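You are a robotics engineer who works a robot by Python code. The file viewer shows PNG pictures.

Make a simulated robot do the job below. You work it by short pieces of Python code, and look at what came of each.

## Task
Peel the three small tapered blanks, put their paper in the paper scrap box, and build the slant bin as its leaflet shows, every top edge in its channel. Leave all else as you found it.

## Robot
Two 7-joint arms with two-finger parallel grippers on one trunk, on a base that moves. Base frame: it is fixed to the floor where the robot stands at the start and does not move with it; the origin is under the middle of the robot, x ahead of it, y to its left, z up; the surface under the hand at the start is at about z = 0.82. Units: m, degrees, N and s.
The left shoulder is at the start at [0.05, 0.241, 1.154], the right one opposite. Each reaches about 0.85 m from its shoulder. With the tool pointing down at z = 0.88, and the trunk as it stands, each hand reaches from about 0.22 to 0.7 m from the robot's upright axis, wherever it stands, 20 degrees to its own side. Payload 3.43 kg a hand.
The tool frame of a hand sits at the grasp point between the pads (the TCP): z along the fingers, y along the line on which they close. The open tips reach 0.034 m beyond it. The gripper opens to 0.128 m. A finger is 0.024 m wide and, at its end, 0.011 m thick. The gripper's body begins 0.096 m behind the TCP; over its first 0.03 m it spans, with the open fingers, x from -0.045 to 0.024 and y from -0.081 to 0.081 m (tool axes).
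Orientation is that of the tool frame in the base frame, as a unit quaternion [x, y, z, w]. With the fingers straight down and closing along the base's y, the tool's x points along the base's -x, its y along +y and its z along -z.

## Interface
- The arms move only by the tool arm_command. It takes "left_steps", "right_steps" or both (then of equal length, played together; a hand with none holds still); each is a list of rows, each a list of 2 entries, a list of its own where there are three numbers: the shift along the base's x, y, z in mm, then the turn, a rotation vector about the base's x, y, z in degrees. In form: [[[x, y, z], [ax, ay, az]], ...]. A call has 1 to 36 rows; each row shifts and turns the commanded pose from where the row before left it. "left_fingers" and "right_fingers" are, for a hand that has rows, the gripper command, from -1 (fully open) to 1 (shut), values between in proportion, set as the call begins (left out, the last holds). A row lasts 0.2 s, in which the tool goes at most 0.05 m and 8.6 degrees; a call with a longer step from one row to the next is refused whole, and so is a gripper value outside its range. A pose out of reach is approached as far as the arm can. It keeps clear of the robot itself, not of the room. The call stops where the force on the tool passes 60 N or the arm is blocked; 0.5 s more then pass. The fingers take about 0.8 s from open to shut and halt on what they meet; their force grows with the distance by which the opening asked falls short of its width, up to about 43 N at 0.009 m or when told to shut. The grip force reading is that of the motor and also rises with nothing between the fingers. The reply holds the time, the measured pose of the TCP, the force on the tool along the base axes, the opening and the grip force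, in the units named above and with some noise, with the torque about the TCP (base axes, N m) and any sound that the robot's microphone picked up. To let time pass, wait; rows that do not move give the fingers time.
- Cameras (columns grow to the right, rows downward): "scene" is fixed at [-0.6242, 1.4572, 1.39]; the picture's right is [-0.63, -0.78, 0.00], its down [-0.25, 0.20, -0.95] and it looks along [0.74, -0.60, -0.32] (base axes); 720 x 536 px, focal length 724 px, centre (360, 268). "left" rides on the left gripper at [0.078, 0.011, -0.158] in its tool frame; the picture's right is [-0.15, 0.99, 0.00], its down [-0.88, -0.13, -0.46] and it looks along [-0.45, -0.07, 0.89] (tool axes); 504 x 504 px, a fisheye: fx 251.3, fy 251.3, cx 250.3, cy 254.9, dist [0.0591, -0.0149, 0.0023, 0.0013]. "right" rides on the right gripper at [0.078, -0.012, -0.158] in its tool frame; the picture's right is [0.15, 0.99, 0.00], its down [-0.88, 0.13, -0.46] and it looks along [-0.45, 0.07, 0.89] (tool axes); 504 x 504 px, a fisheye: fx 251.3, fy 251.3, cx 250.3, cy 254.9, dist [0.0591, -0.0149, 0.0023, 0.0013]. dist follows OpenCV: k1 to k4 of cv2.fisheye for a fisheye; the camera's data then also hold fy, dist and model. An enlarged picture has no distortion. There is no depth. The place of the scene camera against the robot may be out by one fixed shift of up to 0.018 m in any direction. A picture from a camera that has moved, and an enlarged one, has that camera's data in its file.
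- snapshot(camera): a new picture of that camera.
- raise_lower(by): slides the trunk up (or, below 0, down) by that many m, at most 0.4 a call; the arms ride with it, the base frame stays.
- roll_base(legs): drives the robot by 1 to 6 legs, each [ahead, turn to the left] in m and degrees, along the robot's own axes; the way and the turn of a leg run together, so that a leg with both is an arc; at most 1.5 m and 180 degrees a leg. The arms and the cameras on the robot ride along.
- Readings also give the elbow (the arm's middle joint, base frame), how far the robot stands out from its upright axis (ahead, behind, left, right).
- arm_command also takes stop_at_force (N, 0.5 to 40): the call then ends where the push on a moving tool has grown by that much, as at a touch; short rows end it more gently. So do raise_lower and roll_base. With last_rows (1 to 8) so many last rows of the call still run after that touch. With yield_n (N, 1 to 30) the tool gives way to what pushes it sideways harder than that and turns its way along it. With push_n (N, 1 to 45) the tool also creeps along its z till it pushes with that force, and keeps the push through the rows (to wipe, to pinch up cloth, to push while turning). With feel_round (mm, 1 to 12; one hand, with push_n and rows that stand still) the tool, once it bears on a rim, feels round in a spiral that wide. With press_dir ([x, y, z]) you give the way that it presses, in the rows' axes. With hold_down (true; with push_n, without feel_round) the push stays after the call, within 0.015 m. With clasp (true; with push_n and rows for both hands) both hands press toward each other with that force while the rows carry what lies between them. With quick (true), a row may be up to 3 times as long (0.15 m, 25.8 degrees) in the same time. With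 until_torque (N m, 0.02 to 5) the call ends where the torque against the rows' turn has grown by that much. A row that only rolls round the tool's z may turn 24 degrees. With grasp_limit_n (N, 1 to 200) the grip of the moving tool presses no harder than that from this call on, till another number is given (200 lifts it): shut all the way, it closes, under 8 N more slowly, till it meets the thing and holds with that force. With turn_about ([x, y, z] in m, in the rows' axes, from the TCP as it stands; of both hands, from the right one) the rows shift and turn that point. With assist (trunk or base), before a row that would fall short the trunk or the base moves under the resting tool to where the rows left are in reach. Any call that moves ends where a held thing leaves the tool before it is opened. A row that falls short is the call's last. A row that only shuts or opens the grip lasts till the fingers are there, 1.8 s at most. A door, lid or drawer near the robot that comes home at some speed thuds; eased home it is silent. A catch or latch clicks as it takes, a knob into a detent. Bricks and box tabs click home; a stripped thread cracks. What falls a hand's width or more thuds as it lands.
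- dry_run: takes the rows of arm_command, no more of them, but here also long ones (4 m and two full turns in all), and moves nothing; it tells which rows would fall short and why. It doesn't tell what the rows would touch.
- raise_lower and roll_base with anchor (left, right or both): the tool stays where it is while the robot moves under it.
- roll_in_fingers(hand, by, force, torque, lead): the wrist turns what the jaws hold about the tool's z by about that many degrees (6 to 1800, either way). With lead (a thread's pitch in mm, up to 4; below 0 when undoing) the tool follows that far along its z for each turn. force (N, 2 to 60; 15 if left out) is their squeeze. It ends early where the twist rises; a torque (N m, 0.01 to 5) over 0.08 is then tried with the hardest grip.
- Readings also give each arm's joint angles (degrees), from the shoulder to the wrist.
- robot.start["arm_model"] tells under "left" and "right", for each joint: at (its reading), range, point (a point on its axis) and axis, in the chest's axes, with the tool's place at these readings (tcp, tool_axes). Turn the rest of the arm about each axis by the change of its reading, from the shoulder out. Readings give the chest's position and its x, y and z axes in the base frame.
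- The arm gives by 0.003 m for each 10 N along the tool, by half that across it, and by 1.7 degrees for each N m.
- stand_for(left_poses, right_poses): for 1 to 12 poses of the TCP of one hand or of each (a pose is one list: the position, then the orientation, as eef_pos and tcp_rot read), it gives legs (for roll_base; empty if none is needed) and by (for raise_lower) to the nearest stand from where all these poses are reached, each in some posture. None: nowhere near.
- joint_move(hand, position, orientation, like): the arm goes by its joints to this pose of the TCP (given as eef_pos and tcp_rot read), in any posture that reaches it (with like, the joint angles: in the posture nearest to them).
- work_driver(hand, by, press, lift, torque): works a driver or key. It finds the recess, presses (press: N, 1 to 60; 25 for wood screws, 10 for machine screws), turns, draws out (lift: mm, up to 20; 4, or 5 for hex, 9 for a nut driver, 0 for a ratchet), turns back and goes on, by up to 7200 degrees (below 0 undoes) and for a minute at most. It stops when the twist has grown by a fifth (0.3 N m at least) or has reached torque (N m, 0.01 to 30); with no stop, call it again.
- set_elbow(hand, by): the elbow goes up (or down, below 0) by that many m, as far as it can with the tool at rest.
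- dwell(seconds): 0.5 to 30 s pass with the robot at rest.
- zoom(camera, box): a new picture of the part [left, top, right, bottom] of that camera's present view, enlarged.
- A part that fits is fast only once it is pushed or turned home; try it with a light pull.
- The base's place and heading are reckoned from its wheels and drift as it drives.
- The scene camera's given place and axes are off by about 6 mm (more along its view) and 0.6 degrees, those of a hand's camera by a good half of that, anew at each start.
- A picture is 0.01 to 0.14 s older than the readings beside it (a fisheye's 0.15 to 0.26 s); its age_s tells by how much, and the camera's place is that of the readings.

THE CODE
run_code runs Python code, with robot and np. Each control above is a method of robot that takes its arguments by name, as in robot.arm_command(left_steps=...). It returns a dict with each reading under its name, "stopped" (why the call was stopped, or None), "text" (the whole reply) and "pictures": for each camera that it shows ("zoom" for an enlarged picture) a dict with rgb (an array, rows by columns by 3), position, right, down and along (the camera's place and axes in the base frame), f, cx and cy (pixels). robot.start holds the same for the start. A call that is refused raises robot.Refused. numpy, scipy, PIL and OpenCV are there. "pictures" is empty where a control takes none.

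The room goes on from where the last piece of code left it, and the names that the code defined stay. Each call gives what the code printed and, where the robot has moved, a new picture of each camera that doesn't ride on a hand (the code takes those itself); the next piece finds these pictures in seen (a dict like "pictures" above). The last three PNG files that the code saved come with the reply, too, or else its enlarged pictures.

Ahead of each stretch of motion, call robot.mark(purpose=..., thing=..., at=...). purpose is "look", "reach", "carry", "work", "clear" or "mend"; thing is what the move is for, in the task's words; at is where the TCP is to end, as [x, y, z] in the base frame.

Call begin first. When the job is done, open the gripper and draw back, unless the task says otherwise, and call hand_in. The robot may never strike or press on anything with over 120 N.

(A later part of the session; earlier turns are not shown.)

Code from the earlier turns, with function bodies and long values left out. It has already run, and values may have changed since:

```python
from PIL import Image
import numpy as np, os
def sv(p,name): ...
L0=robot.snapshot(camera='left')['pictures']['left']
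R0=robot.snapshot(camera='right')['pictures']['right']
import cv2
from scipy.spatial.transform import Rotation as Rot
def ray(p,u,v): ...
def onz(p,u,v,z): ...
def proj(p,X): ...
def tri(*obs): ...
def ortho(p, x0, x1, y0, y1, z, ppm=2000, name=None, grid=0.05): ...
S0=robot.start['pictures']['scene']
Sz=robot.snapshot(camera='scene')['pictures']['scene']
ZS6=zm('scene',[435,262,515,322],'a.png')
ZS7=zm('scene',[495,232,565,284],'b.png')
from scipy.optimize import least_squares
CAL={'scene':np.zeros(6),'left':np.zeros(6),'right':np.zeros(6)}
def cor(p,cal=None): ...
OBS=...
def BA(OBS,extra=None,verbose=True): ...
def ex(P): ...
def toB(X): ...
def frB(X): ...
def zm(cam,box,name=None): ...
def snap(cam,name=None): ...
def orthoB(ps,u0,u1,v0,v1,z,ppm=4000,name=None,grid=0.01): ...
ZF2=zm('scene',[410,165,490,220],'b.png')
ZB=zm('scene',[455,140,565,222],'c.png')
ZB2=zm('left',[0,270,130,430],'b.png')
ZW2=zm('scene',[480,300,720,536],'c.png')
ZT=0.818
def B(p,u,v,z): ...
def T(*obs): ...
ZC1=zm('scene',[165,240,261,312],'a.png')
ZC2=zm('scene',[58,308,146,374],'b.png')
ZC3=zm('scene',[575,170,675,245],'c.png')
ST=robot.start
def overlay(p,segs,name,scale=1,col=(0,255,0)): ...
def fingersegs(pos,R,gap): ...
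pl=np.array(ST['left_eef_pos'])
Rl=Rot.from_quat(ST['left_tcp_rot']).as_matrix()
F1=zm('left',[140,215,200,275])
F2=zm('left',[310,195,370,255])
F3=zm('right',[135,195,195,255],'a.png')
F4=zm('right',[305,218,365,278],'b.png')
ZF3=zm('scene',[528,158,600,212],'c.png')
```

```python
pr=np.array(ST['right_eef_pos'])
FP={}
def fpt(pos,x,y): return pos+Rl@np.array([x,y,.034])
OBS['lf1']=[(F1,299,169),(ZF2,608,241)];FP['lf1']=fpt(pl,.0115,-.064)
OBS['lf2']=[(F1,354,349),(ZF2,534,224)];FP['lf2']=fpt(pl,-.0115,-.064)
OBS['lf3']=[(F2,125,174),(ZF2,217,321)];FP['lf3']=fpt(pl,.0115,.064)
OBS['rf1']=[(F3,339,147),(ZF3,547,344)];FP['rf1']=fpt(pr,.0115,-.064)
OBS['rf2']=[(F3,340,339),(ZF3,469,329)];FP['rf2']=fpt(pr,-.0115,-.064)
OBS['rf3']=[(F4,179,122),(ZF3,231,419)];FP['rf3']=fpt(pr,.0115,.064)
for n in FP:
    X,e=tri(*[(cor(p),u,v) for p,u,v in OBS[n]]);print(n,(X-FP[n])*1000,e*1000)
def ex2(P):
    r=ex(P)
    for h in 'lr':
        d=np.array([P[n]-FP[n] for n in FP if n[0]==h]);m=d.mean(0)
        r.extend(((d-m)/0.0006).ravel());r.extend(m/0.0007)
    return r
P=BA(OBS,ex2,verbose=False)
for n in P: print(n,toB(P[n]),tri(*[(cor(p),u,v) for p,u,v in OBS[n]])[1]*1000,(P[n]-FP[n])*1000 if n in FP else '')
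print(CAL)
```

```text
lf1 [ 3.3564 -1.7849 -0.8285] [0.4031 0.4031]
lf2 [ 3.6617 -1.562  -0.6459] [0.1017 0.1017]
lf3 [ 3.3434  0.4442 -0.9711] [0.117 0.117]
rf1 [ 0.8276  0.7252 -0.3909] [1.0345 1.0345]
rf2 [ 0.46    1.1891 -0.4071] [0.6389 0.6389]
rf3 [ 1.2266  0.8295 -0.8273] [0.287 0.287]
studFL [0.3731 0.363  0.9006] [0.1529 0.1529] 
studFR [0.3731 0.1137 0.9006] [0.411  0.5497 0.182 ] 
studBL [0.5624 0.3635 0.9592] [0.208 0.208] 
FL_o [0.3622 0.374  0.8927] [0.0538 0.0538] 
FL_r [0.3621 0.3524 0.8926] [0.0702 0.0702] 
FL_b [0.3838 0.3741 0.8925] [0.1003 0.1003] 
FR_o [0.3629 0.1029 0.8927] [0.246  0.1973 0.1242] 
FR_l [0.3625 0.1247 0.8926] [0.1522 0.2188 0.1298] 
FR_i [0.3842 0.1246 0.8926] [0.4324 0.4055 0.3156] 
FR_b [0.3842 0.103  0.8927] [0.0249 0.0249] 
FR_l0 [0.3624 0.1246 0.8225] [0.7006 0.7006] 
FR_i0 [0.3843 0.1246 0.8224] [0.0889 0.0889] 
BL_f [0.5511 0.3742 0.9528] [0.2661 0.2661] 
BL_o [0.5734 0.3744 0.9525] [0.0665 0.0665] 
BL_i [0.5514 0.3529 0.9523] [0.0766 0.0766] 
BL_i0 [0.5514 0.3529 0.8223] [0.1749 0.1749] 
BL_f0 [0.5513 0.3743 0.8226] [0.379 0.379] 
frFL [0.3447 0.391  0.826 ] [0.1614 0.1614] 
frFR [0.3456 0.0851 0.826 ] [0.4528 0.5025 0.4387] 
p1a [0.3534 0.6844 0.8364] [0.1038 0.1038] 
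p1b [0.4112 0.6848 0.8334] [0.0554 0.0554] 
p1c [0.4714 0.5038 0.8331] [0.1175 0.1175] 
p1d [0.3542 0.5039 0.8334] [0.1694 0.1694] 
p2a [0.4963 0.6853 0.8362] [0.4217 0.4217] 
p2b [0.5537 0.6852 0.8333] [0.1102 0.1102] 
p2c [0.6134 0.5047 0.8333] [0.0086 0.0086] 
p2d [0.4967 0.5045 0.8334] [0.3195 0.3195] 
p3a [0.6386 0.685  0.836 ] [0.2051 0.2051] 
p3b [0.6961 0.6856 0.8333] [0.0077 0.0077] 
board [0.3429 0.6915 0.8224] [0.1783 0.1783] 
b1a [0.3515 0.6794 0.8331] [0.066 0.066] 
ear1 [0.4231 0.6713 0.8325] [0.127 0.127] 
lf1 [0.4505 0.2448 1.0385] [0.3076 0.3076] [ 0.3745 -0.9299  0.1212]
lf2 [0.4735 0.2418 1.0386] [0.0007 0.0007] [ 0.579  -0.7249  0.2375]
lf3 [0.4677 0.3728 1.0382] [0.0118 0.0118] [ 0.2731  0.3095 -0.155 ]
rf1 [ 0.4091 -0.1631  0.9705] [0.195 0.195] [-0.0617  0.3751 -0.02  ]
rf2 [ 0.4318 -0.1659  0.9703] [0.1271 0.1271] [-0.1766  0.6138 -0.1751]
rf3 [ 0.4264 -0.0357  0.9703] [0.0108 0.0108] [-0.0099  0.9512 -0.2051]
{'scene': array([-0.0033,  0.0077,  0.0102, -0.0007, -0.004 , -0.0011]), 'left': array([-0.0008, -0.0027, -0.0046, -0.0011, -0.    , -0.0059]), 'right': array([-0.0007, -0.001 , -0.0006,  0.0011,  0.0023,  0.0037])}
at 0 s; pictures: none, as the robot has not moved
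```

```python
# world frame W = bench axes; nominal scale
src=np.array([P[n][:2] for n in ('studFL','studFR','studBL')]);
a=src[1]-src[0];b=src[2]-src[0]
PHI=0.5*(np.arctan2(a[0],-a[1])+np.arctan2(b[1],b[0]));print(np.degrees(PHI))
RB=Rot.from_euler('z',PHI).as_matrix()
LM={n:toB(P[n]) for n in P if n not in FP}
for n in ('studFL','studFR','studBL','p1a','p1b','p1c','p1d','p2a','p3a','b1a','board'): print(n,LM[n])
AM=ST['arm_model']
def fk(h,q,full=False):
    m=AM[h];R=np.eye(3);t=np.zeros(3);pts=[];axs=[]
    for i in range(7):
        p=np.array(m['point'][i]);a=np.array(m['axis'][i]);a=a/np.linalg.norm(a)
        pts.append(R@p+t);axs.append(R@a)
        Ri=Rot.from_rotvec(a*np.radians(q[i]-m['at'][i])).as_matrix()
        t=R@(p-Ri@p)+t;R=R@Ri
    pos=R@np.array(m['tcp'])+t;Rt=R@np.array(m['tool_axes']).T
    return (pos,Rt,np.array(pts),np.array(axs)) if full else (pos,Rt)
def ik(h,pos,R,q0,iters=60,center=0.0):
    q=np.array(q0,float);rg=np.array(AM[h]['range']);mid=rg.mean(1);half=(rg[:,1]-rg[:,0])/2
    for it in range(iters):
        p,Rt,pts,axs=fk(h,q,True)
        e=np.r_[pos-p,0.25*Rot.from_matrix(R@Rt.T).as_rotvec()]
        J=np.vstack([np.cross(axs,p-pts).T,0.25*axs.T])
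        x=(q-mid)/half
        w=1/(1+30*np.clip(np.abs(x)-0.8,0,1)/0.2)
        Jp=(w[:,None]*J.T)@np.linalg.inv((J*w)@J.T+2e-5*np.eye(6))
        dq=Jp@e+(np.eye(7)-Jp@J)@(-(center*x+0.3*np.sign(x)*np.clip(np.abs(x)-0.85,0,1)))*(it<iters-10)
        n=np.abs(dq).max()
        if n>0.2: dq*=0.2/n
        q=np.clip(q+np.degrees(dq),rg[:,0]+1,rg[:,1]-1)
        if np.linalg.norm(e)<1e-4 and n<2e-3: break
    p,Rt=fk(h,q)
    return q,np.linalg.norm(pos-p),np.degrees(Rot.from_matrix(R@Rt.T).magnitude())
def Rz(d): return Rot.from_euler('z',d,degrees=True).as_matrix()
def Rx(d): return Rot.from_euler('x',d,degrees=True).as_matrix()
def Ry(d): return Rot.from_euler('y',d,degrees=True).as_matrix()
def ori(z,xh):
    z=np.array(z,float);z/=np.linalg.norm(z);x=np.array(xh,float);x-=z*(x@z);x/=np.linalg.norm(x)
    return np.stack([x,np.cross(z,x),z],1)
DOWN=ori([0,0,-1],[-1,0,0])
def chest(stand,pos,R):
    u,v,hd,zc=stand;M=Rz(hd)
    return M.T@(np.array(pos)-np.array([u,v,zc])),M.T@R
def ikpath(h,stand,poses,q0,n=8,pr=True):
    q=np.array(q0,float);p0,R0_=fk(h,q);out=[]
    for pos,R in poses:
        p1,R1=chest(stand,pos,R);rv=Rot.from_matrix(R1@R0_.T).as_rotvec();worst=0
        for s in np.linspace(0,1,n+1)[1:]:
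            q,ep,er=ik(h,p0+(p1-p0)*s,Rot.from_rotvec(rv*s).as_matrix()@R0_,q,30);worst=max(worst,ep+er/300)
        p0,R0_=p1,R1;pts=fk(h,q,True)[2];W=pts@Rz(stand[2]).T+np.array([stand[0],stand[1],stand[3]])
        if pr: print(h,np.round(q),'err %.3f'%worst,'elbow',np.round(W[3],2),'wrist',np.round(W[5],2))
        out.append(q.copy())
    return out
R_scoop=Rx(-45)@DOWN;print(R_scoop)
R_hold=Rz(9)@ori([0,np.sin(np.radians(40)),-np.cos(np.radians(40))],[0,1,0])
qL=ST['left_joint angles'];qR=ST['right_joint angles']
for k,u0 in ((0,0.03),(1,0.05),(2,0.10)):
    st=(u0,0.62,0,1.154)
    ikpath('left',st,[(np.array([0.36+.143*k,0.705,0.865]),R_scoop),(np.array([0.39+.143*k,0.62,1.02]),Rx(-25)@DOWN)],qL)
    ikpath('right',st,[(np.array([0.40+.143*k,0.56,0.86]),R_hold)],qR)
print('wheel',onz(cor(L0),193,60,0.1),'pin',[B(S0,143,338,z) for z in (0.95,0.96,0.97,0.98)],B(S0,149,407,0.85))
print('legs',B(S0,543,508,0),B(ZW2,317,478,0))
print('knee',T((L0,157,82),(ZW2,447,408)))
```

```text
7.761539285039196
studFL [0.3736 0.3626 0.9006]
studFR [0.3732 0.1133 0.9006]
studBL [0.5628 0.3629 0.9592]
p1a [0.3542 0.684  0.8364]
p1b [0.412  0.6843 0.8334]
p1c [0.472  0.5032 0.8331]
p1d [0.3548 0.5035 0.8334]
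p2a [0.497  0.6847 0.8362]
p3a [0.6394 0.6843 0.836 ]
b1a [0.3523 0.679  0.8331]
board [0.3437 0.6911 0.8224]
[[-1.      0.      0.    ]
 [ 0.      0.7071 -0.7071]
 [ 0.     -0.7071 -0.7071]]
left [-64. 133.  31. 128. 146. -11.  13.] err 0.000 elbow [0.28 1.08 1.23] wrist [0.36 0.87 1.03]
left [-64. 146.  77. 118. 115. -57.  80.] err 0.013 elbow [0.32 1.02 1.27] wrist [0.39 0.73 1.24]
right [ 49.  47. -62. 115. -89.  66. -44.] err 0.000 elbow [0.25 0.16 1.01] wrist [0.42 0.41 1.04]
left [-65. 141.  40. 101. 163. -28.  -1.] err 0.076 elbow [0.33 1.05 1.25] wrist [0.51 0.87 1.08]
left [-65. 146.  73.  91. 124. -62.  57.] err 0.101 elbow [0.35 1.02 1.26] wrist [0.54 0.79 1.26]
right [ 58.  33. -61.  84. -83.  74. -60.] err 0.000 elbow [0.33 0.22 1.02] wrist [0.57 0.41 1.04]
left [-65. 146.  47.  79. 163. -42.  -2.] err 0.179 elbow [0.4  1.02 1.25] wrist [0.65 0.89 1.15]
left [-65. 146.  70.  69. 132. -66.  42.] err 0.215 elbow [0.4  1.02 1.26] wrist [0.66 0.88 1.28]
right [ 67.  18. -62.  49. -81.  80. -77.] err 0.000 elbow [0.43 0.3  1.05] wrist [0.71 0.41 1.04]
wheel [-0.0224  0.1855  0.1   ] pin [array([0.4653, 1.0483, 0.95  ]), array([0.4448, 1.0594, 0.96  ]), array([0.4243, 1.0705, 0.97  ]), array([0.4038, 1.0816, 0.98  ])] [0.4474 1.06   0.85  ]
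legs [ 0.4399 -0.1751  0.    ] [ 0.435  -0.1638  0.    ]
knee (array([0.1454, 0.1051, 0.3914]), array([20.5005, 20.5005]))
at 0 s; pictures: none, as the robot has not moved
```

```python
print(AM['left']['axis'],AM['right']['axis'])
rng=np.random.default_rng(0)
def allik(h,stand,pos,R,n=30,pr=True,center=0.02):
    rg=np.array(AM[h]['range']);p1,R1=chest(stand,pos,R);sols=[]
    for i in range(n):
        q0=rg[:,0]+(0.1+0.8*rng.random(7))*(rg[:,1]-rg[:,0])
        q,ep,er=ik(h,p1,R1,q0,80,center)
        if ep<1e-3 and er<0.3 and all(np.abs(q-s).max()>25 for s in sols): sols.append(q)
    sols.sort(key=lambda q:-np.min(np.minimum(q-rg[:,0],rg[:,1]-q)))
    if pr:
        for q in sols:
            W=fk(h,q,True)[2]@Rz(stand[2]).T+np.array([stand[0],stand[1],stand[3]])
            print(h,np.round(q),'margin %.0f'%np.min(np.minimum(q-rg[:,0],rg[:,1]-q)),'elbow',np.round(W[3],2),'wrist',np.round(W[5],2))
    return sols
st=(0.08,0.62,0,1.154)
for k in (0,2):
    print(k);allik('left',st,np.array([0.36+.143*k,0.705,0.865]),R_scoop,n=16)
allik('left',st,np.array([0.42,0.76,1.0]),R_scoop,n=16);
```

```text
[[0.0, -1.0, 0.0], [0.9033, 0.0, -0.429], [-0.2526, -0.8082, -0.5319], [0.1812, 0.5005, -0.8466], [-0.8966, 0.4378, 0.0669], [-0.4388, -0.8986, -0.0002], [-0.0004, -0.0001, 1.0]] [[0.0, -1.0, 0.0], [0.0821, 0.0, -0.9966], [0.9421, -0.3261, 0.0777], [-0.1366, -0.1621, 0.9773], [0.2363, 0.9527, 0.191], [-0.9706, 0.2408, 0.0], [0.0, 0.0, -1.0]]
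0
left [  27.   64.  -51.  137.  -98.   54. -124.] margin 7 elbow [0.21 1.13 1.02] wrist [0.36 0.87 1.03]
left [ -2.  31. -12. 137.  71. -91.  47.] margin 7 elbow [0.14 1.02 0.89] wrist [0.36 0.87 1.03]
left [-59. 136.  21. 137.  42.   2. 117.] margin 7 elbow [0.34 1.07 1.26] wrist [0.36 0.87 1.03]
left [  76.   68. -105.  137.   87.  -33.   59.] margin 7 elbow [0.26 1.14 1.12] wrist [0.36 0.87 1.03]
left [  79.   68. -109.  137.  -92.   32. -121.] margin 7 elbow [0.26 1.14 1.12] wrist [0.36 0.87 1.03]
left [   6.   49.  -26.  137. -103.   73. -128.] margin 7 elbow [0.17 1.09 0.95] wrist [0.36 0.87 1.03]
left [ -58.  138.   20.  137. -119.   -4.  -82.] margin 7 elbow [0.34 1.06 1.26] wrist [0.36 0.87 1.03]
left [-61. 133.  23. 137. 133.  -3.  24.] margin 5 elbow [0.33 1.08 1.24] wrist [0.36 0.87 1.03]
2
left [ 48.  18. -27.  67.  75. -90.  23.] margin 25 elbow [0.36 0.95 0.97] wrist [0.65 0.87 1.03]
left [  55.   26.  -46.   67.  -88.   79. -156.] margin 16 elbow [0.37 0.99 1.  ] wrist [0.65 0.87 1.03]
left [ 102.   24. -141.   67.    2.   47.  169.] margin 3 elbow [0.42 0.97 1.2 ] wrist [0.65 0.87 1.03]
left [101. -22. 138.  67. -83. -84. -45.] margin 1 elbow [0.42 0.76 1.19] wrist [0.65 0.87 1.03]
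left [ 32.  56. -18. 129. 104. -85.  57.] margin 15 elbow [0.24 1.11 1.01] wrist [0.42 0.93 1.17]
left [  35.   60.  -23.  129.  -74.   80. -124.] margin 15 elbow [0.24 1.12 1.03] wrist [0.42 0.93 1.17]
left [ 97.  76. -95. 129. 123. -56.  44.] margin 15 elbow [0.23 1.16 1.16] wrist [0.42 0.93 1.17]
left [-44. 111.  41. 129. 136. -45.  33.] margin 15 elbow [0.23 1.15 1.23] wrist [0.42 0.93 1.17]
left [-22. 143.   4. 129.  16.  36. 158.] margin 4 elbow [0.24 1.04 1.38] wrist [0.42 0.93 1.17]
left [ -22.  146.    3.  129. -160.  -36.  -26.] margin 1 elbow [0.24 1.03 1.39] wrist [0.42 0.93 1.17]
at 0 s; pictures: none, as the robot has not moved
```

```python
G={'R':RB.copy(),'t':np.zeros(3)}
def w2b(p,R=None):
    pb=G['R']@np.asarray(p,float)+G['t']
    return pb if R is None else (pb,G['R']@R)
def b2w(p,R=None):
    pw=G['R'].T@(np.asarray(p,float)-G['t'])
    return pw if R is None else (pw,G['R'].T@R)
RD=dict(ST);LOG=[]
def meas(h): return np.array(RD[h+'_eef_pos'],float),Rot.from_quat(RD[h+'_tcp_rot']).as_matrix()
def tcpW(h): return b2w(*meas(h))
def upd(r,show=True):
    RD.update({k:v for k,v in r.items() if k!='pictures'});LOG.append({k:v for k,v in r.items() if k!='pictures'})
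    if show:
        print('t',r.get('clock'),'stopped:',r['stopped'])
        known=set(ST.keys())
        for k,v in r.items():
            if k not in known: print('  *',k,v)
        for h in ('left','right'):
            if h+'_eef_pos' in r:
                p,R=tcpW(h);print(' ',h,'W',p*1000,'z',R[:,2].round(3),'F',G['R'].T@np.array(r[h+'_contact_force']),'gap',r[h+'_finger_gap'],'gf',r[h+'_gripper_force'],'q',r.get(h+'_joint angles'),'elb',b2w(r[h+'_elbow']).round(2))
    return r
def standW():
    x,y,hd=RD['robot x, y, heading'];p=b2w([x,y,0]);a=G['R'].T@np.array([np.cos(np.radians(hd)),np.sin(np.radians(hd)),0])
    return (p[0],p[1],np.degrees(np.arctan2(a[1],a[0])),RD['chest position'][2])
def mark(purpose,thing,pw): robot.mark(purpose=purpose,thing=thing,at=[float(x) for x in w2b(pw)])
def legs_to(u,v,hd,back=False,st=None):
    u0,v0,h0,_=st or standW();d=np.hypot(u-u0,v-v0);a=np.degrees(np.arctan2(v-v0,u-u0))
    if back: a+=180;d=-d
    wrap=lambda x:(x+180)%360-180
    L=[[0.,wrap(a-h0)],[d,0.],[0.,wrap(hd-a)]]
    return [[float(a),float(b)] for a,b in L if abs(a)>0.003 or abs(b)>0.5]
L=legs_to(0.02,0.62,0);print(L)
mark('reach','first tapered blank',[0.459,0.577,1.0])
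r=upd(robot.roll_base(legs=L));print(r['text'])
Rv=snap('right','a.png');Lv=snap('left','b.png')
```

```text
[[0.0, 95.70257661979207], [0.6213044779120305, 0.0], [0.0, -88.04103733475287]]
t 11.4 stopped: None
  left W [ 442.4549 1001.1178 1073.4   ] z [ 0.  0. -1.] F [-0.0675 -0.4954 -1.2   ] gap 0.128 gf 0.1 q [-25.4, 126.1, 31.8, 99.4, 121.9, -86.1, 26.1] elb [0.16 1.12 1.32]
  right W [ 458.7396  588.9425 1004.3   ] z [ 0.002  0.002 -1.   ] F [-0.1261 -0.1847 -0.1   ] gap 0.1282 gf 0.0 q [94.7, 19.1, -80.1, 94.2, -84.6, 101.0, -104.0] elb [0.37 0.31 1.18]
clock: 11.4
left_eef_pos: [0.3032, 1.0517, 1.0734]
left_tcp_rot: [-0.07, 0.998, 0.0, 0.0]
left_contact_force: [0.0, -0.5, -1.2]
left_wrist_torque: [-0.02, 0.02, 0.01]
left_finger_gap: 0.128
left_gripper_force: 0.1
left_joint angles: [-25.4, 126.1, 31.8, 99.4, 121.9, -86.1, 26.1]
left_elbow: [0.0119, 1.1279, 1.3197]
right_eef_pos: [0.375, 0.6455, 1.0043]
right_tcp_rot: [-0.069, 0.998, 0.001, 0.001]
right_contact_force: [-0.1, -0.2, -0.1]
right_wrist_torque: [-0.05, -0.01, -0.02]
right_finger_gap: 0.1282
right_gripper_force: 0.0
right_joint angles: [94.7, 19.1, -80.1, 94.2, -84.6, 101.0, -104.0]
right_elbow: [0.323, 0.3545, 1.1836]
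trunk travel left (down, up): [-0.325, 0.076]
robot x, y, heading: [-0.0656, 0.629, 7.6]
stands out: [0.483, 0.28, 0.559, 0.384]
chest position: [-0.0672, 0.628, 1.1546]
chest axes: [[0.9904, 0.138, 0.0001], [-0.138, 0.9904, -0.0002], [-0.0001, 0.0002, 1.0]]
at 11 s; pictures: scene, a.png, b.png
```

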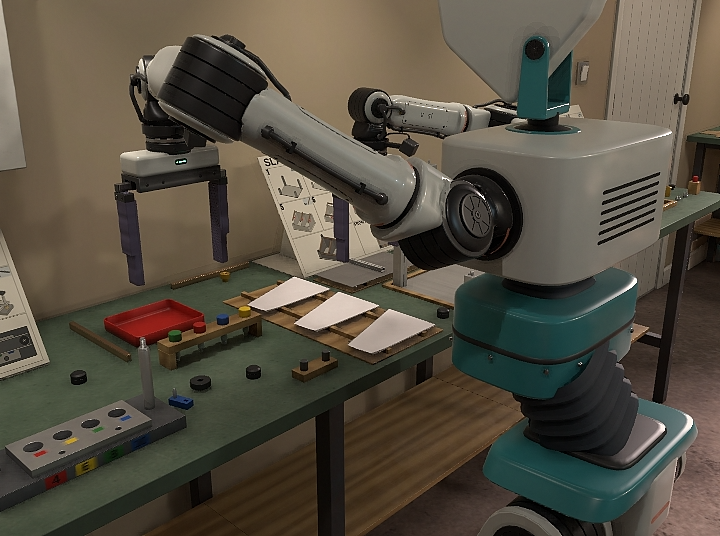

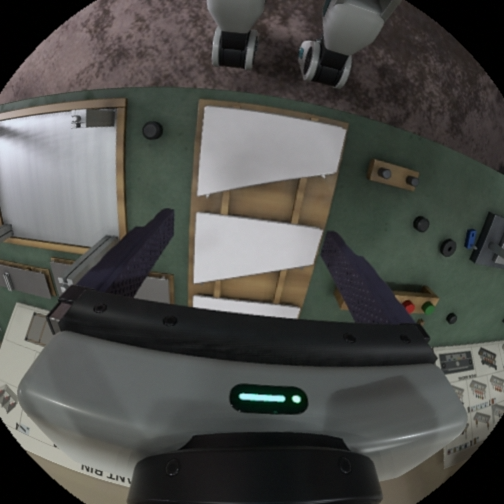

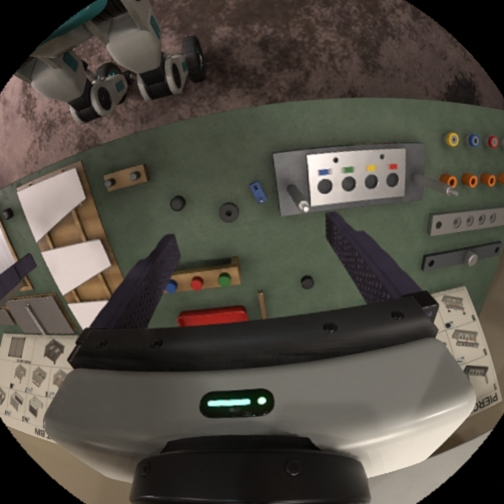

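```python
print(seen['scene']['position'],seen['scene']['along'])
G0={'R':RB.copy(),'t':np.zeros(3)}
def camW(p):
    q=cor(p);g=G0 if p['cam']=='scene' else p.get('G',G0)
    q['position']=g['R'].T@(q['position']-g['t'])
    for k in ('right','down','along'): q[k]=g['R'].T@q[k]
    return q
G=dict(G)
def zm(cam,box,name=None):
    p=robot.zoom(camera=cam,box=[int(round(b)) for b in box])['pictures']['zoom'];p['cam']=cam;p['G']=G
    if name: sv(p,name)
    return p
def snap(cam,name=None):
    p=robot.snapshot(camera=cam)['pictures'][cam];p['cam']=cam;p['G']=G
    if name: sv(p,name)
    return p
def look(cam,X,half=40,name=None,pts=None):
    s=snap(cam);uv=proj(camW(s),np.atleast_2d(X));c=(uv.max(0)+uv.min(0))/2
    H,W=s['rgb'].shape[:2];ext=(uv.max(0)-uv.min(0))/2
    hy=max(half,ext[1]*1.15,ext[0]*1.15*H/W);hx=hy*W/H
    hy=min(hy,H/2);hx=min(hx,W/2)
    c[0]=np.clip(c[0],hx,W-hx);c[1]=np.clip(c[1],hy,H-hy)
    return zm(cam,[c[0]-hx,c[1]-hy,c[0]+hx,c[1]+hy],name)
def Wz(p,u,v,z): return onz(camW(p),u,v,z)
def TW(*obs):
    X,e=tri(*[(camW(p),u,v) for p,u,v in obs]);return X,e*1000
def over(p,segs,name=None,scale=1,col=(0,255,0),im=None):
    if im is None:
        im=np.ascontiguousarray(p['rgb']).astype(np.uint8).copy()
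        if scale!=1: im=cv2.resize(im,None,fx=scale,fy=scale,interpolation=cv2.INTER_CUBIC)
    q=camW(p)
    for s in segs:
        s=np.atleast_2d(np.asarray(s,float))
        pts=np.concatenate([np.linspace(a,b,8) for a,b in zip(s[:-1],s[1:])]) if len(s)>1 else s
        uv=(proj(q,pts)+.5)*scale-.5
        if np.abs(uv).max()>2e4: continue
        if len(s)==1: cv2.circle(im,tuple((uv[0]*16).astype(int)),48,col,1,cv2.LINE_AA,4)
        else: cv2.polylines(im,[(uv*16).astype(np.int32)],False,col,1,cv2.LINE_AA,4)
    if name: Image.fromarray(im).save(name)
    return im
def orthoW(ps,u0,u1,v0,v1,z,ppm=4000,name=None,grid=0.01):
    H=int((u1-u0)*ppm);W=int((v1-v0)*ppm)
    us=u1-(np.arange(H)+.5)/ppm;vs=v1-(np.arange(W)+.5)/ppm
    U,V=np.meshgrid(us,vs,indexing='ij')
    X=np.stack([U.ravel(),V.ravel(),np.full(U.size,z)],1)
    im=np.zeros((H,W,3),np.uint8)
    for p in (ps if isinstance(ps,list) else [ps]):
        uv=proj(camW(p),X).astype(np.float32);h,w=p['rgb'].shape[:2]
        m=((uv[:,0]>=0)&(uv[:,0]<=w-1)&(uv[:,1]>=0)&(uv[:,1]<=h-1)).reshape(H,W)
        t=cv2.remap(np.ascontiguousarray(p['rgb']).astype(np.uint8),uv[:,0].reshape(H,W),uv[:,1].reshape(H,W),cv2.INTER_CUBIC)
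        im[m]=t[m]
    if grid:
        for x in np.arange(np.ceil(u0/grid)*grid,u1,grid):
            r=int((u1-x)*ppm);cv2.line(im,(0,r),(8,r),(255,255,0),1);cv2.putText(im,'%.0f'%(x*1000),(10,r+4),0,0.38,(255,255,0),1)
        for y in np.arange(np.ceil(v0/grid)*grid,v1,grid):
            c=int((v1-y)*ppm);cv2.line(im,(c,0),(c,8),(255,255,0),1);cv2.putText(im,'%.0f'%(y*1000),(c-12,20),0,0.38,(255,255,0),1)
    if name: Image.fromarray(im).save(name)
    return im
A1=look('right',[LM[n] for n in ('p1a','p1b','p1c','p1d','p2a','p2b','p2c','p2d')])
over(A1,[LM[n] for n in LM],'a.png',2)
A2=look('left',[LM[n] for n in ('p1a','p1b','p1c','p1d','p2a','p2b','p2c','p2d')])
over(A2,[LM[n] for n in LM],'b.png',2)
A3=look('right',[LM['studFL'],LM['frFL']],36)
over(A3,[LM[n] for n in LM],'c.png',1);
```

```text
[-0.6241  1.4571  1.39  ] [ 0.7352 -0.5968 -0.3214]
at 11 s; pictures: a.png, b.png, c.png
```

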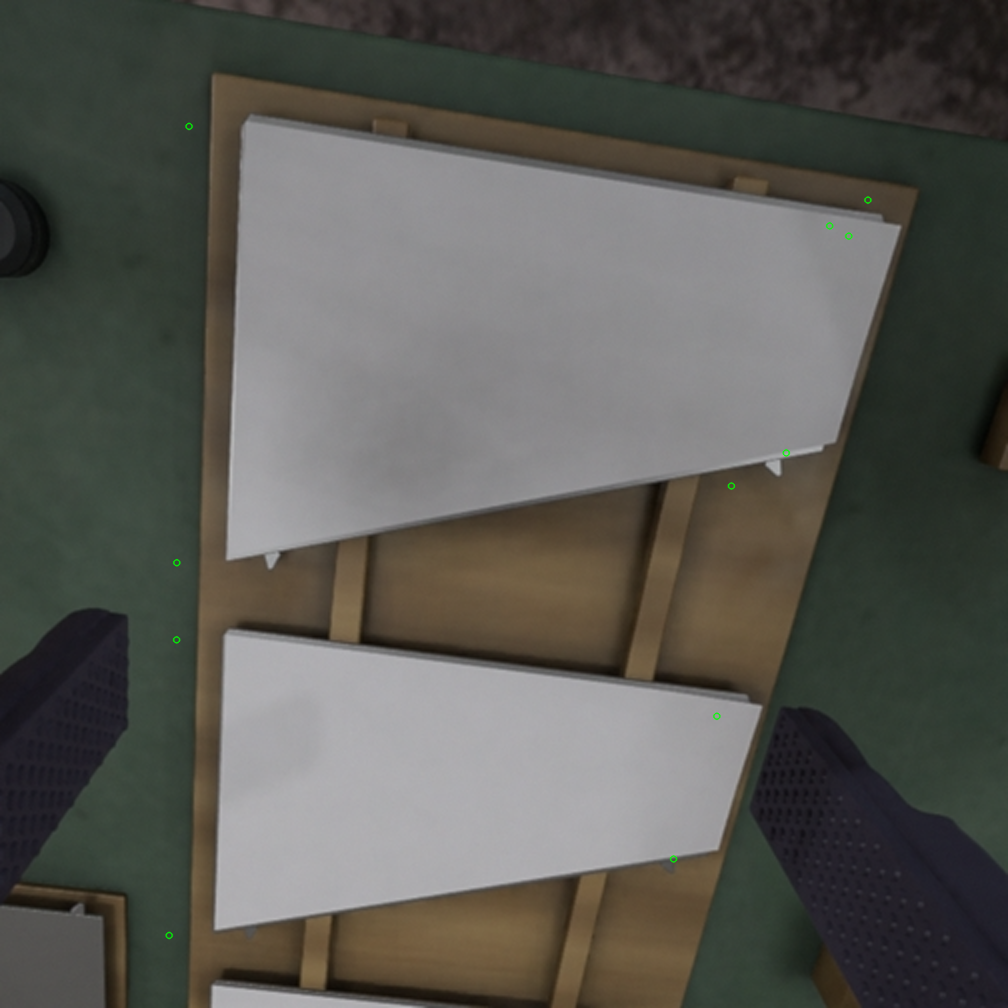

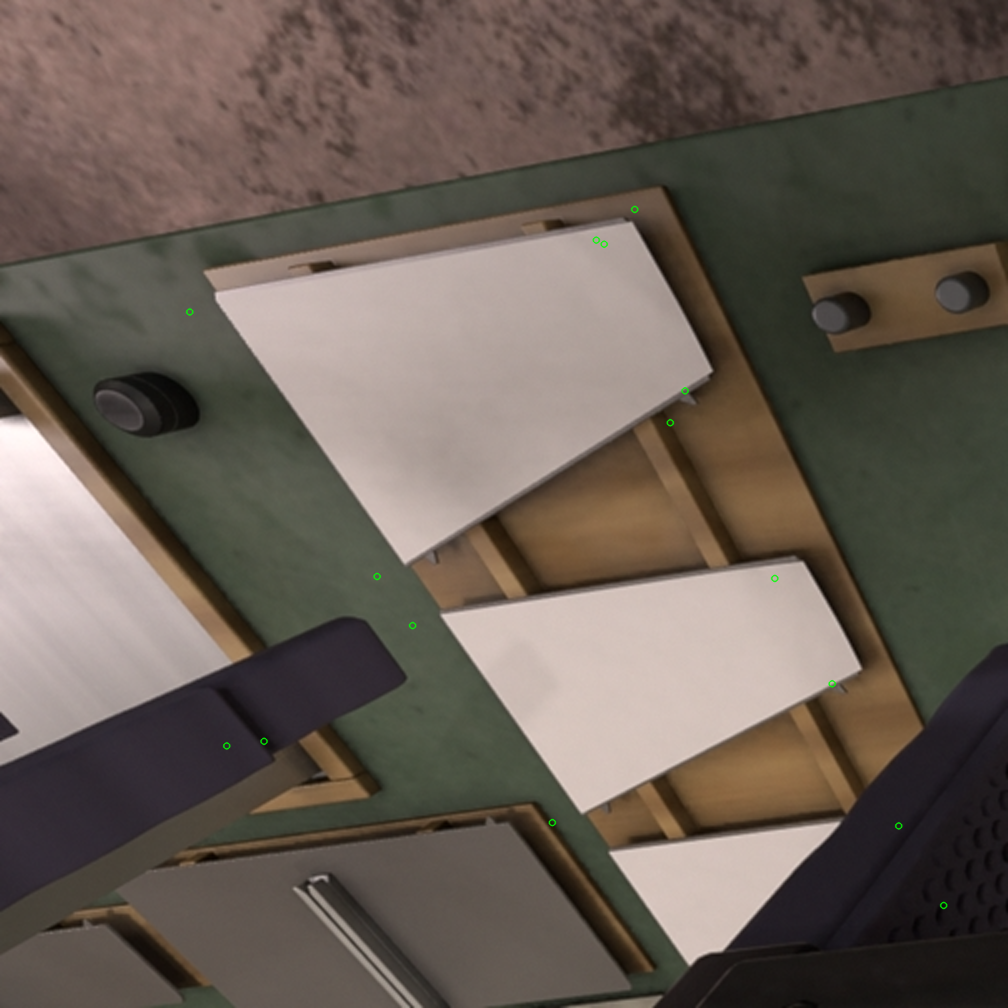

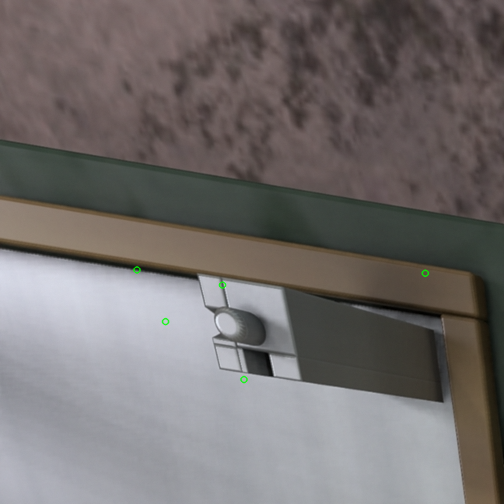

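```python
STN={0:np.zeros(3),1:np.array([0,0.0,0])};CUR=[1]
def mkG(s):
    R=RB@Rz(-np.degrees(s[2]));return {'R':R,'t':-R@np.array([s[0],s[1],0])}
def camW(p,cal=None,stn=None):
    q=cor(p,cal);g=G0 if p['cam']=='scene' else mkG((stn or STN)[p.get('st',0)])
    q['position']=g['R'].T@(q['position']-g['t'])
    for k in ('right','down','along'): q[k]=g['R'].T@q[k]
    return q
def zm(cam,box,name=None):
    p=robot.zoom(camera=cam,box=[int(round(b)) for b in box])['pictures']['zoom'];p['cam']=cam;p['st']=CUR[0]
    if name: sv(p,name)
    return p
def snap(cam,name=None):
    p=robot.snapshot(camera=cam)['pictures'][cam];p['cam']=cam;p['st']=CUR[0]
    if name: sv(p,name)
    return p
for p in (A1,A2,A3,Rv,Lv): p['st']=1
def addobs(p,d,s=1):
    for n,(u,v) in d.items(): OBS.setdefault(n,[]).append((p,(u+.5)/s-.5,(v+.5)/s-.5))
addobs(A1,dict(p1a=(901,226),p1b=(836,442),p1c=(228,558),p2a=(761,705),p2b=(718,850),p2c=(216,928),p2d=(226,638),board=(917,189),b1a=(881,213),ear1=(780,474)),2)
addobs(A2,dict(p1a=(633,223),p1b=(712,371),p1c=(408,563),p1d=(217,299),p2a=(803,560),p2b=(861,668),p2c=(583,812),p2d=(441,615),board=(664,187)),2)
addobs(A3,dict(studFL=(226,324),FL_o=(286,288),FL_r=(198,273),FL_b=(300,381),frFL=(474,276)))
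FPW={n:toB(FP[n]) for n in FP}
def exW(P):
    r=ex(P)
    for h in 'lr':
        d=np.array([P[n]-FPW[n] for n in FPW if n[0]==h]);m=d.mean(0)
        r.extend(((d-m)/0.0006).ravel());r.extend(m/0.0007)
    return r
def BAW(extra=exW,verbose=True):
    global G
    names=[n for n in OBS if len(OBS[n])>1];X0=np.array([tri(*[(camW(p),u,v) for p,u,v in OBS[n]])[0] for n in names])
    ks=[k for k in STN if k>0];n0=18+3*len(ks)
    pics={};rows=[]
    for i,n in enumerate(names):
        for p,u,v in OBS[n]:
            q=dict(p);q.update(position=np.zeros(3),right=np.eye(3)[0],down=np.eye(3)[1],along=np.eye(3)[2])
            pics.setdefault(id(p),[p,[],[]]);pics[id(p)][1].append(i);pics[id(p)][2].append(ray(q,u,v)[1])
    def res(x):
        cal={'scene':x[:6],'left':x[6:12],'right':x[12:18]};stn={0:np.zeros(3)};stn.update({k:x[18+3*j:21+3*j] for j,k in enumerate(ks)})
        X=x[n0:].reshape(-1,3);r=[]
        for p,idx,ds in pics.values():
            q=camW(p,cal,stn);D=np.array(ds)@np.array([q['right'],q['down'],q['along']]);w=X[idx]-q['position']
            r.append(((w-D*(w*D).sum(1)[:,None])/0.0004).ravel())
        r+= [x[:3]/0.012,x[3:6]/0.008,x[6:9]/0.0025,x[9:12]/0.005,x[12:15]/0.0025,x[15:18]/0.005,x[18:n0]/0.1]
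        r.append(np.array(extra(dict(zip(names,X)))))
        return np.concatenate(r)
    s=least_squares(res,np.r_[CAL['scene'],CAL['left'],CAL['right'],np.concatenate([STN[k] for k in ks]),X0.ravel()],loss='soft_l1',x_scale=0.001,max_nfev=25)
    CAL.update(scene=s.x[:6],left=s.x[6:12],right=s.x[12:18]);STN.update({k:s.x[18+3*j:21+3*j] for j,k in enumerate(ks)})
    LM.update(dict(zip(names,s.x[n0:].reshape(-1,3))));G=mkG(STN[CUR[0]])
    if verbose:
        for n in names: print(n,LM[n],TW(*OBS[n])[1].round(1))
    print(CAL,STN)
BAW()
print(standW(),tcpW('left')[0],tcpW('right')[0])
for h in ('left','right'):
    s=snap(h);p,R=meas(h);print(h,R.T@(s['position']-p),(R.T@np.array([s['right'],s['down'],s['along']]).T).T)
```

```text
studFL [0.3739 0.3619 0.9002] [0.1 0.2 0.2]
studFR [0.3732 0.1131 0.9006] [0.4 0.6 0.3]
studBL [0.5629 0.3623 0.9588] [0.2 0.2]
FL_o [0.3629 0.3733 0.8924] [0.2 0.3 0.4]
FL_r [0.3628 0.3514 0.8924] [0.1 0.1 0.2]
FL_b [0.3846 0.3729 0.8923] [0.2 0.3 0.4]
FR_o [0.363  0.1023 0.8926] [0.3 0.2 0.3]
FR_l [0.3628 0.124  0.8925] [0.2 0.2 0. ]
FR_i [0.3845 0.1238 0.8925] [0.4 0.4 0.3]
FR_b [0.3843 0.1024 0.8926] [0.1 0.1]
FR_l0 [0.3627 0.1239 0.8225] [0.7 0.7]
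FR_i0 [0.3846 0.1238 0.8224] [0.1 0.1]
BL_f [0.5517 0.373  0.9524] [0.2 0.2]
BL_o [0.5739 0.3732 0.9521] [0.1 0.1]
BL_i [0.552  0.3516 0.9519] [0.1 0.1]
BL_i0 [0.552  0.3515 0.8222] [0.2 0.2]
BL_f0 [0.5519 0.373  0.8225] [0.4 0.4]
frFL [0.3457 0.3901 0.8255] [0.2 0.4 0.4]
frFR [0.3458 0.0842 0.8256] [0.4 0.6 0.6]
p1a [0.3551 0.6829 0.8351] [0.  0.3 0.5 0.2]
p1b [0.4127 0.6831 0.8325] [0.1 0.1 0.3 0.4]
p1c [0.4725 0.5025 0.8322] [0.1 0.2 0.1 0.3]
p1d [0.3556 0.5024 0.8327] [0.2 0.3 0.3]
p2a [0.4976 0.6832 0.8349] [0.3 0.8 0.7 0.5]
p2b [0.5552 0.6832 0.8324] [0.2 0.1 0.3 0.1]
p2c [0.6145 0.503  0.8325] [0.1 0.3 0.7 0.5]
p2d [0.4984 0.5027 0.8327] [0.7 0.2 0.6 0.3]
p3a [0.64   0.6831 0.835 ] [0.2 0.2]
p3b [0.6975 0.6836 0.8325] [0. 0.]
board [0.3445 0.6901 0.8208] [0.2 0.5 0.4 0.6]
b1a [0.3531 0.6778 0.8319] [0.1 0.  0.1]
ear1 [0.4246 0.6695 0.8314] [0.2 0.  0.2]
lf1 [0.4507 0.2442 1.0383] [0.3 0.3]
lf2 [0.4737 0.2412 1.0384] [0.1 0.1]
lf3 [0.4681 0.3721 1.0378] [0.1 0.1]
rf1 [ 0.409  -0.1637  0.9708] [0.2 0.2]
rf2 [ 0.4317 -0.1666  0.9706] [0. 0.]
rf3 [ 0.4263 -0.0361  0.9705] [0.1 0.1]
{'scene': array([-0.0038,  0.0106,  0.012 ,  0.001 , -0.0035, -0.0014]), 'left': array([-0.0006, -0.0036, -0.004 , -0.0039, -0.0022, -0.0059]), 'right': array([ 0.0002, -0.0007, -0.0015,  0.001 , -0.0014,  0.0017])} {0: array([0., 0., 0.]), 1: array([-0.0023, -0.0103, -0.0119])}
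(np.float64(0.025112575782679312), np.float64(0.6214652984384075), np.float64(-0.842381999088178), 1.1546) [0.452  0.9854 1.0734] [0.4634 0.5731 1.0043]
left [ 0.0772  0.0114 -0.1589] [[-0.1489  0.9889 -0.0024]
 [-0.8802 -0.1336 -0.4554]
 [-0.4505 -0.0657  0.8904]]
right [ 0.0772 -0.0108 -0.1583] [[ 0.1446  0.9895  0.001 ]
 [-0.8817  0.1293 -0.4537]
 [-0.449   0.0647  0.8912]]
at 11 s; pictures: none, as the robot has not moved
```

```python
from scipy.spatial.transform import Slerp
from scipy.ndimage import gaussian_filter1d
def camM(p):
    M=np.stack([p['right'],p['down'],p['along']],1).astype(float);U,_,Vt=np.linalg.svd(M);return U@Vt
MOUNT={}
for h,p0,c in (('left',L0,'l'),('right',R0,'r')):
    tcp=np.array(ST[h+'_eef_pos'])+frB(np.mean([LM[n]-FPW[n] for n in FPW if n[0]==c],0))
    MOUNT[h]=(Rl.T@(p0['position']-tcp),Rl.T@camM(p0));print(h,MOUNT[h][0])
def poseof(p):
    t,M=MOUNT[p['cam']];R=camM(p)@M.T;pos=p['position']-R@t;g=mkG(STN[p.get('st',0)])
    return g['R'].T@(pos-g['t']),g['R'].T@R
def fin(h): return poseof(snap(h))
def path(p0,R0_,wps,step=0.035,ang=7.,rnd=0.25):
    ps=[np.array(p0,float)];Rs=[R0_];c=[0.]
    for w in wps:
        p=np.array(w[0],float);R=Rs[-1] if w[1] is None else w[1];s=w[2] if len(w)>2 else step
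        cost=max(np.linalg.norm(p-ps[-1])/s,np.degrees(Rot.from_matrix(R@Rs[-1].T).magnitude())/ang,1e-3)
        ps.append(p);Rs.append(R);c.append(c[-1]+cost)
    c=np.array(c);n=400;t=np.linspace(0,c[-1],n);ps=np.array(ps)
    X=np.stack([np.interp(t,c,ps[:,i]) for i in range(3)],1)
    Q=Slerp(c,Rot.from_matrix(np.array(Rs)))(t).as_quat()
    for i in range(1,n):
        if Q[i]@Q[i-1]<0: Q[i]=-Q[i]
    if rnd and len(wps)>1:
        sg=min(rnd*2.4,c[-1]/8)/c[-1]*n;Y=np.c_[X,Q];m=int(4*sg)+1;m=min(m,n-1)
        Y=np.r_[2*Y[0]-Y[m:0:-1],Y,2*Y[-1]-Y[-2:-m-2:-1]];Y=gaussian_filter1d(Y,sg,axis=0)[m:-m];X,Q=Y[:,:3],Y[:,3:]
    return c[-1],X,Q
def sample(pth,N):
    c,X,Q=pth;n=len(X)
    w=np.ones(N)
    if N>=4: w[0]=w[-1]=0.5
    s=np.r_[0,np.cumsum(w)]/w.sum()*(n-1)
    Xs=np.stack([np.interp(s,np.arange(n),X[:,i]) for i in range(3)],1);Qs=np.stack([np.interp(s,np.arange(n),Q[:,i]) for i in range(4)],1)
    Rs=Rot.from_quat(Qs);rows=[]
    for i in range(N):
        rows.append([[round(float(x),3) for x in G['R']@(Xs[i+1]-Xs[i])*1000],[round(float(x),3) for x in G['R']@(Rs[i+1]*Rs[i].inv()).as_rotvec(degrees=True)]])
    return rows
def fg(gap): return float(np.clip(1-2*gap/0.128,-1,1))
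def go(left=None,right=None,lg=None,rg=None,step=0.035,ang=7.,dry=False,show=True,still=0,rnd=0.25,**kw):
    pt={h:path(*fin(h),w,step,ang,rnd) for h,w in (('left',left),('right',right)) if w}
    c=max(p[0] for p in pt.values());N=max(1,int(np.ceil(c-1e-6)));N+=(N>=3)
    rows={h:sample(p,N)+[[[0,0,0],[0,0,0]]]*still for h,p in pt.items()};N+=still
    fingers={h+'_fingers':(1. if g==0 else fg(g)) for h,g in (('left',lg),('right',rg)) if g is not None}
    for h in ('left','right'):
        if h+'_fingers' in fingers and h not in rows: rows[h]=[[[0,0,0],[0,0,0]]]*N
    if dry:
        print(N,robot.dry_run(**{h+'_steps':r[:36] for h,r in rows.items()})['text']);return
    for i in range(0,N,36):
        r=robot.arm_command(**{h+'_steps':x[i:i+36] for h,x in rows.items()},**(fingers if i==0 else {}),**kw)
        upd(r,show and (i+36>=N or bool(r['stopped'])))
        if r['stopped']: break
    if show:
        for h,w in (('left',left),('right',right)):
            if w:
                p,R=fin(h);Rt=[x[1] for x in w if x[1] is not None]
                print('  ',h,'fin',(p*1000).round(1),'err',((p-np.array(w[-1][0]))*1000).round(1),Rot.from_matrix(R@Rt[-1].T).as_rotvec(degrees=True).round(2) if Rt else '')
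    return r
def grip(h,gap,n=1,**kw):
    return upd(robot.arm_command(**{h+'_steps':[[[0,0,0],[0,0,0]]]*n,h+'_fingers':1. if gap==0 else fg(gap)},**kw))
def V(*a): return np.array(a,float)/1000
def tcp_from_tip(tip,R): return tip-0.034*R[:,2]
for h in ('left','right'): print(h,fin(h)[0],tcpW(h)[0])
hold1=tcp_from_tip(V(399.2,581.5,832),R_hold)
wp=[(hold1+V(0,-8,70),R_hold),(hold1+V(0,0,12),R_hold,0.02)]
ikpath('right',standW(),[w[:2] for w in wp],RD['right_joint angles'])
go(right=wp,dry=True)
mark('reach','first tapered blank',hold1)
go(right=wp,rg=0.120)
pr_,Rr_=fin('right')
A1=look('right',[LM[n] for n in ('p1a','p1b','p1c','p1d')]);over(A1,[LM[n] for n in LM]+fingersegs(pr_,Rr_,RD['right_finger_gap']),'a.png',2)
A2=look('scene',[LM[n] for n in ('p1a','p1b','p1c','p1d')]);over(A2,[LM[n] for n in LM]+fingersegs(pr_,Rr_,RD['right_finger_gap']),'b.png',1);
```

```text
left [ 0.0769  0.0123 -0.1592]
right [ 0.0762 -0.0112 -0.1594]
left [0.4514 0.9847 1.0729] [0.452  0.9854 1.0734]
right [0.4619 0.5729 1.003 ] [0.4634 0.5731 1.0043]
right [ 59.  48. -61. 116. -81.  72. -41.] err 0.000 elbow [0.26 0.16 1.05] wrist [0.43 0.4  1.11]
right [ 53.  46. -64. 113. -87.  67. -45.] err 0.000 elbow [0.25 0.16 1.02] wrist [0.43 0.41 1.05]
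17 every row is in reach
t 15.2 stopped: None
  * right joints allow a turn about the tool's z of [220.0, -120.0]
  left W [ 452.3265  985.0842 1073.6   ] z [ 0.  0. -1.] F [-0.143  -0.2821  0.    ] gap 0.128 gf 0.0 q [-25.3, 126.1, 31.8, 99.3, 122.0, -86.3, 26.1] elb [0.18 1.11 1.32]
  right W [403.675  559.2122 870.5   ] z [-0.101  0.638 -0.764] F [-0.1723 -0.4799  0.2   ] gap 0.1199 gf 0.0 q [63.9, 49.2, -77.8, 113.0, -81.2, 58.6, -45.9] elb [0.26 0.15 1.06]
   right fin [404.1 560.4 869.4] err [ 1.5  0.4 -0.6] [ 0.2  -0.31  0.52]
at 15 s; pictures: scene, a.png, b.png
```

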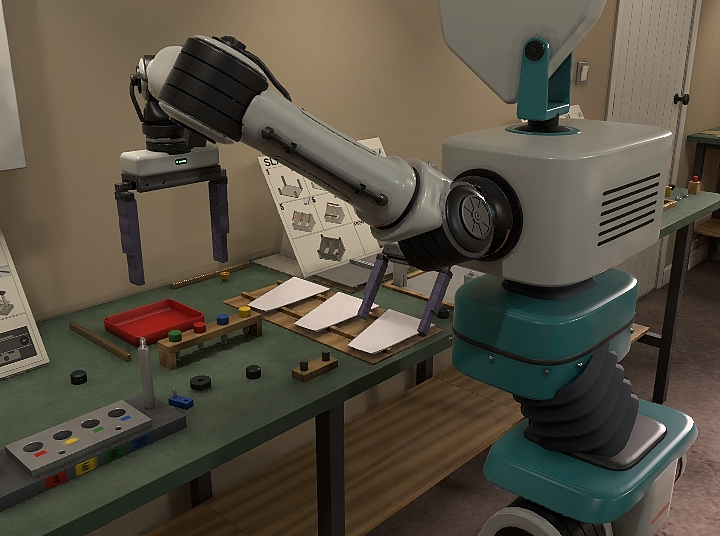

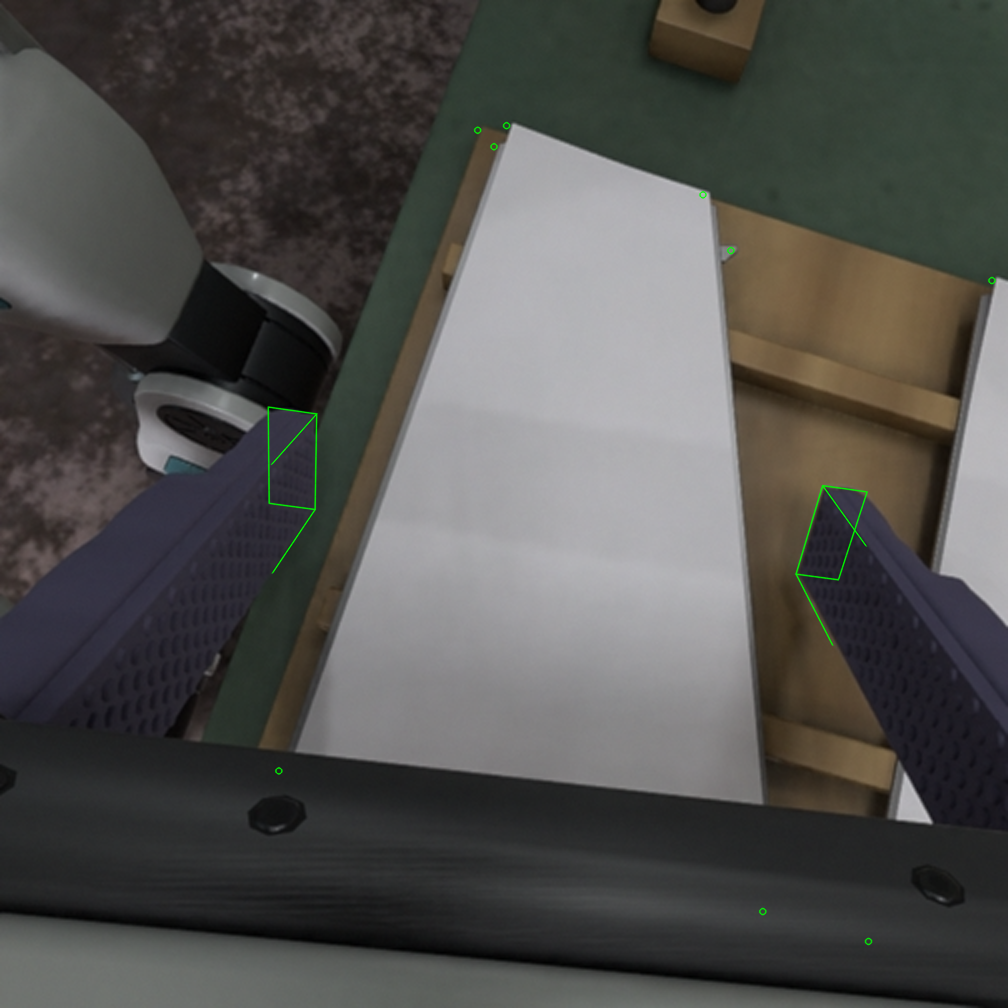

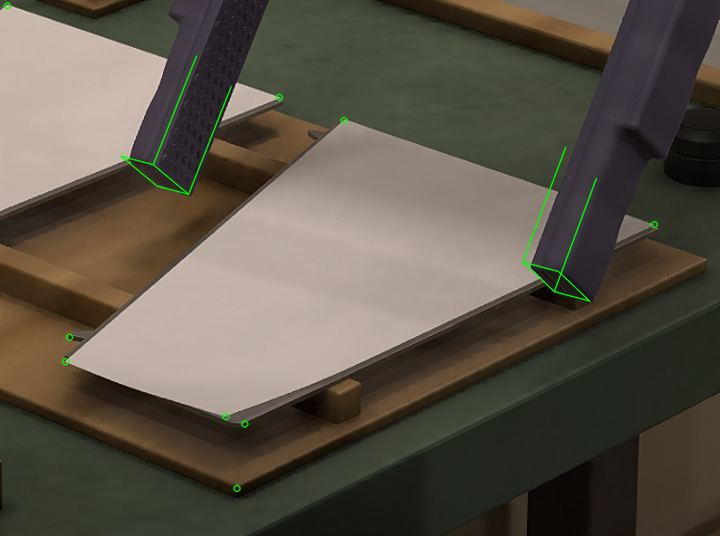

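```python
go(right=[(hold1+V(1,0,0),R_hold)],step=0.008)
grip('right',0,grasp_limit_n=22)
pr_,Rr_=fin('right');print(pr_)
A2=look('scene',[LM[n] for n in ('p1a','p1b','p1c','p1d')]);over(A2,[LM[n] for n in LM]+fingersegs(pr_,Rr_,RD['right_finger_gap']),'b.png',1);
pre=tcp_from_tip(V(359,700,880),R_scoop)
sol=ikpath('left',standW(),[(pre,R_scoop)],[60,55,-65,125,100,-55,45],n=1)[0]
def jpath(h,q1,q0=None,n=10):
    st=standW();q0=np.array(q0 if q0 is not None else RD[h+'_joint angles'])
    for s in np.linspace(0,1,n+1):
        p,R,pts,_=fk(h,q0+(np.array(q1)-q0)*s,True);o=np.array([st[0],st[1],st[3]]);M=Rz(st[2])
        print('%.1f'%s,'tcp',(M@p+o).round(3),'z',(M@R[:,2]).round(2),'x',(M@R[:,0]).round(2),'elbow',(M@pts[3]+o).round(2))
jpath('left',sol)
```

```text
t 16.1 stopped: None
  * right joints allow a turn about the tool's z of [220.0, -120.0]
  left W [ 452.2276  985.0988 1073.5   ] z [ 0.  0. -1.] F [-0.5278 -0.8315 -0.4   ] gap 0.128 gf 0.0 q [-25.3, 126.1, 31.8, 99.3, 122.0, -86.3, 26.0] elb [0.18 1.11 1.32]
  right W [400.9494 559.92   859.4   ] z [-0.102  0.632 -0.768] F [-0.5348  0.4838  0.1   ] gap 0.1199 gf 0.1 q [63.0, 49.1, -78.4, 112.7, -82.3, 57.8, -45.7] elb [0.27 0.15 1.06]
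   right fin [401.7 560.8 858.4] err [-1.9  0.9  0.3] [-0.2   0.01 -0.08]
t 17.4 stopped: None
  * left_mean force [-0.06, 0.1, 0.07]
  * right_mean force [0.08, 0.15, -0.12]
  * right joints allow a turn about the tool's z of [220.0, -120.0]
  left W [ 452.2129  984.9999 1073.5   ] z [ 0.  0. -1.] F [0.2272 0.1685 0.2   ] gap 0.128 gf 0.0 q [-25.3, 126.1, 31.8, 99.3, 122.0, -86.3, 26.0] elb [0.18 1.11 1.32]
  right W [401.0336 559.8064 859.3   ] z [-0.096  0.633 -0.768] F [ 0.7365  0.194  -0.5   ] gap 0.0986 gf 14.4 q [62.9, 49.2, -78.5, 113.0, -82.7, 57.5, -45.0] elb [0.27 0.15 1.06]
[0.4018 0.5603 0.8589]
left [ 53.  68. -67. 130.  99. -52.  51.] err 0.000 elbow [0.19 1.14 1.08] wrist [0.36 0.89 1.07]
0.0 tcp [0.455 0.985 1.073] z [ 0.  0. -1.] x [-1.    0.01 -0.  ] elbow [0.18 1.1  1.32]
0.1 tcp [0.442 1.017 1.054] z [ 0.04 -0.04 -1.  ] x [-0.99 -0.11 -0.03] elbow [0.15 1.12 1.3 ]
0.2 tcp [0.429 1.034 1.028] z [ 0.07 -0.09 -0.99] x [-0.98 -0.2  -0.05] elbow [0.12 1.14 1.28]
0.3 tcp [0.418 1.036 0.998] z [ 0.1  -0.16 -0.98] x [-0.96 -0.27 -0.05] elbow [0.11 1.15 1.25]
0.4 tcp [0.412 1.021 0.967] z [ 0.12 -0.25 -0.96] x [-0.95 -0.31 -0.04] elbow [0.1  1.16 1.22]
0.5 tcp [0.408 0.991 0.939] z [ 0.14 -0.34 -0.93] x [-0.95 -0.32 -0.02] elbow [0.09 1.17 1.19]
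0.6 tcp [0.407 0.948 0.917] z [ 0.14 -0.43 -0.89] x [-0.95 -0.31 -0.  ] elbow [0.1  1.17 1.16]
0.7 tcp [0.404 0.895 0.903] z [ 0.13 -0.52 -0.85] x [-0.96 -0.26  0.01] elbow [0.11 1.17 1.13]
0.8 tcp [0.397 0.837 0.898] z [ 0.11 -0.6  -0.8 ] x [-0.98 -0.2   0.02] elbow [0.14 1.16 1.11]
0.9 tcp [0.382 0.779 0.899] z [ 0.06 -0.66 -0.75] x [-0.99 -0.11  0.01] elbow [0.16 1.15 1.09]
1.0 tcp [0.359 0.724 0.904] z [ 0.   -0.71 -0.71] x [-1. -0.  0.] elbow [0.19 1.14 1.08]
at 17 s; pictures: scene, b.png
```

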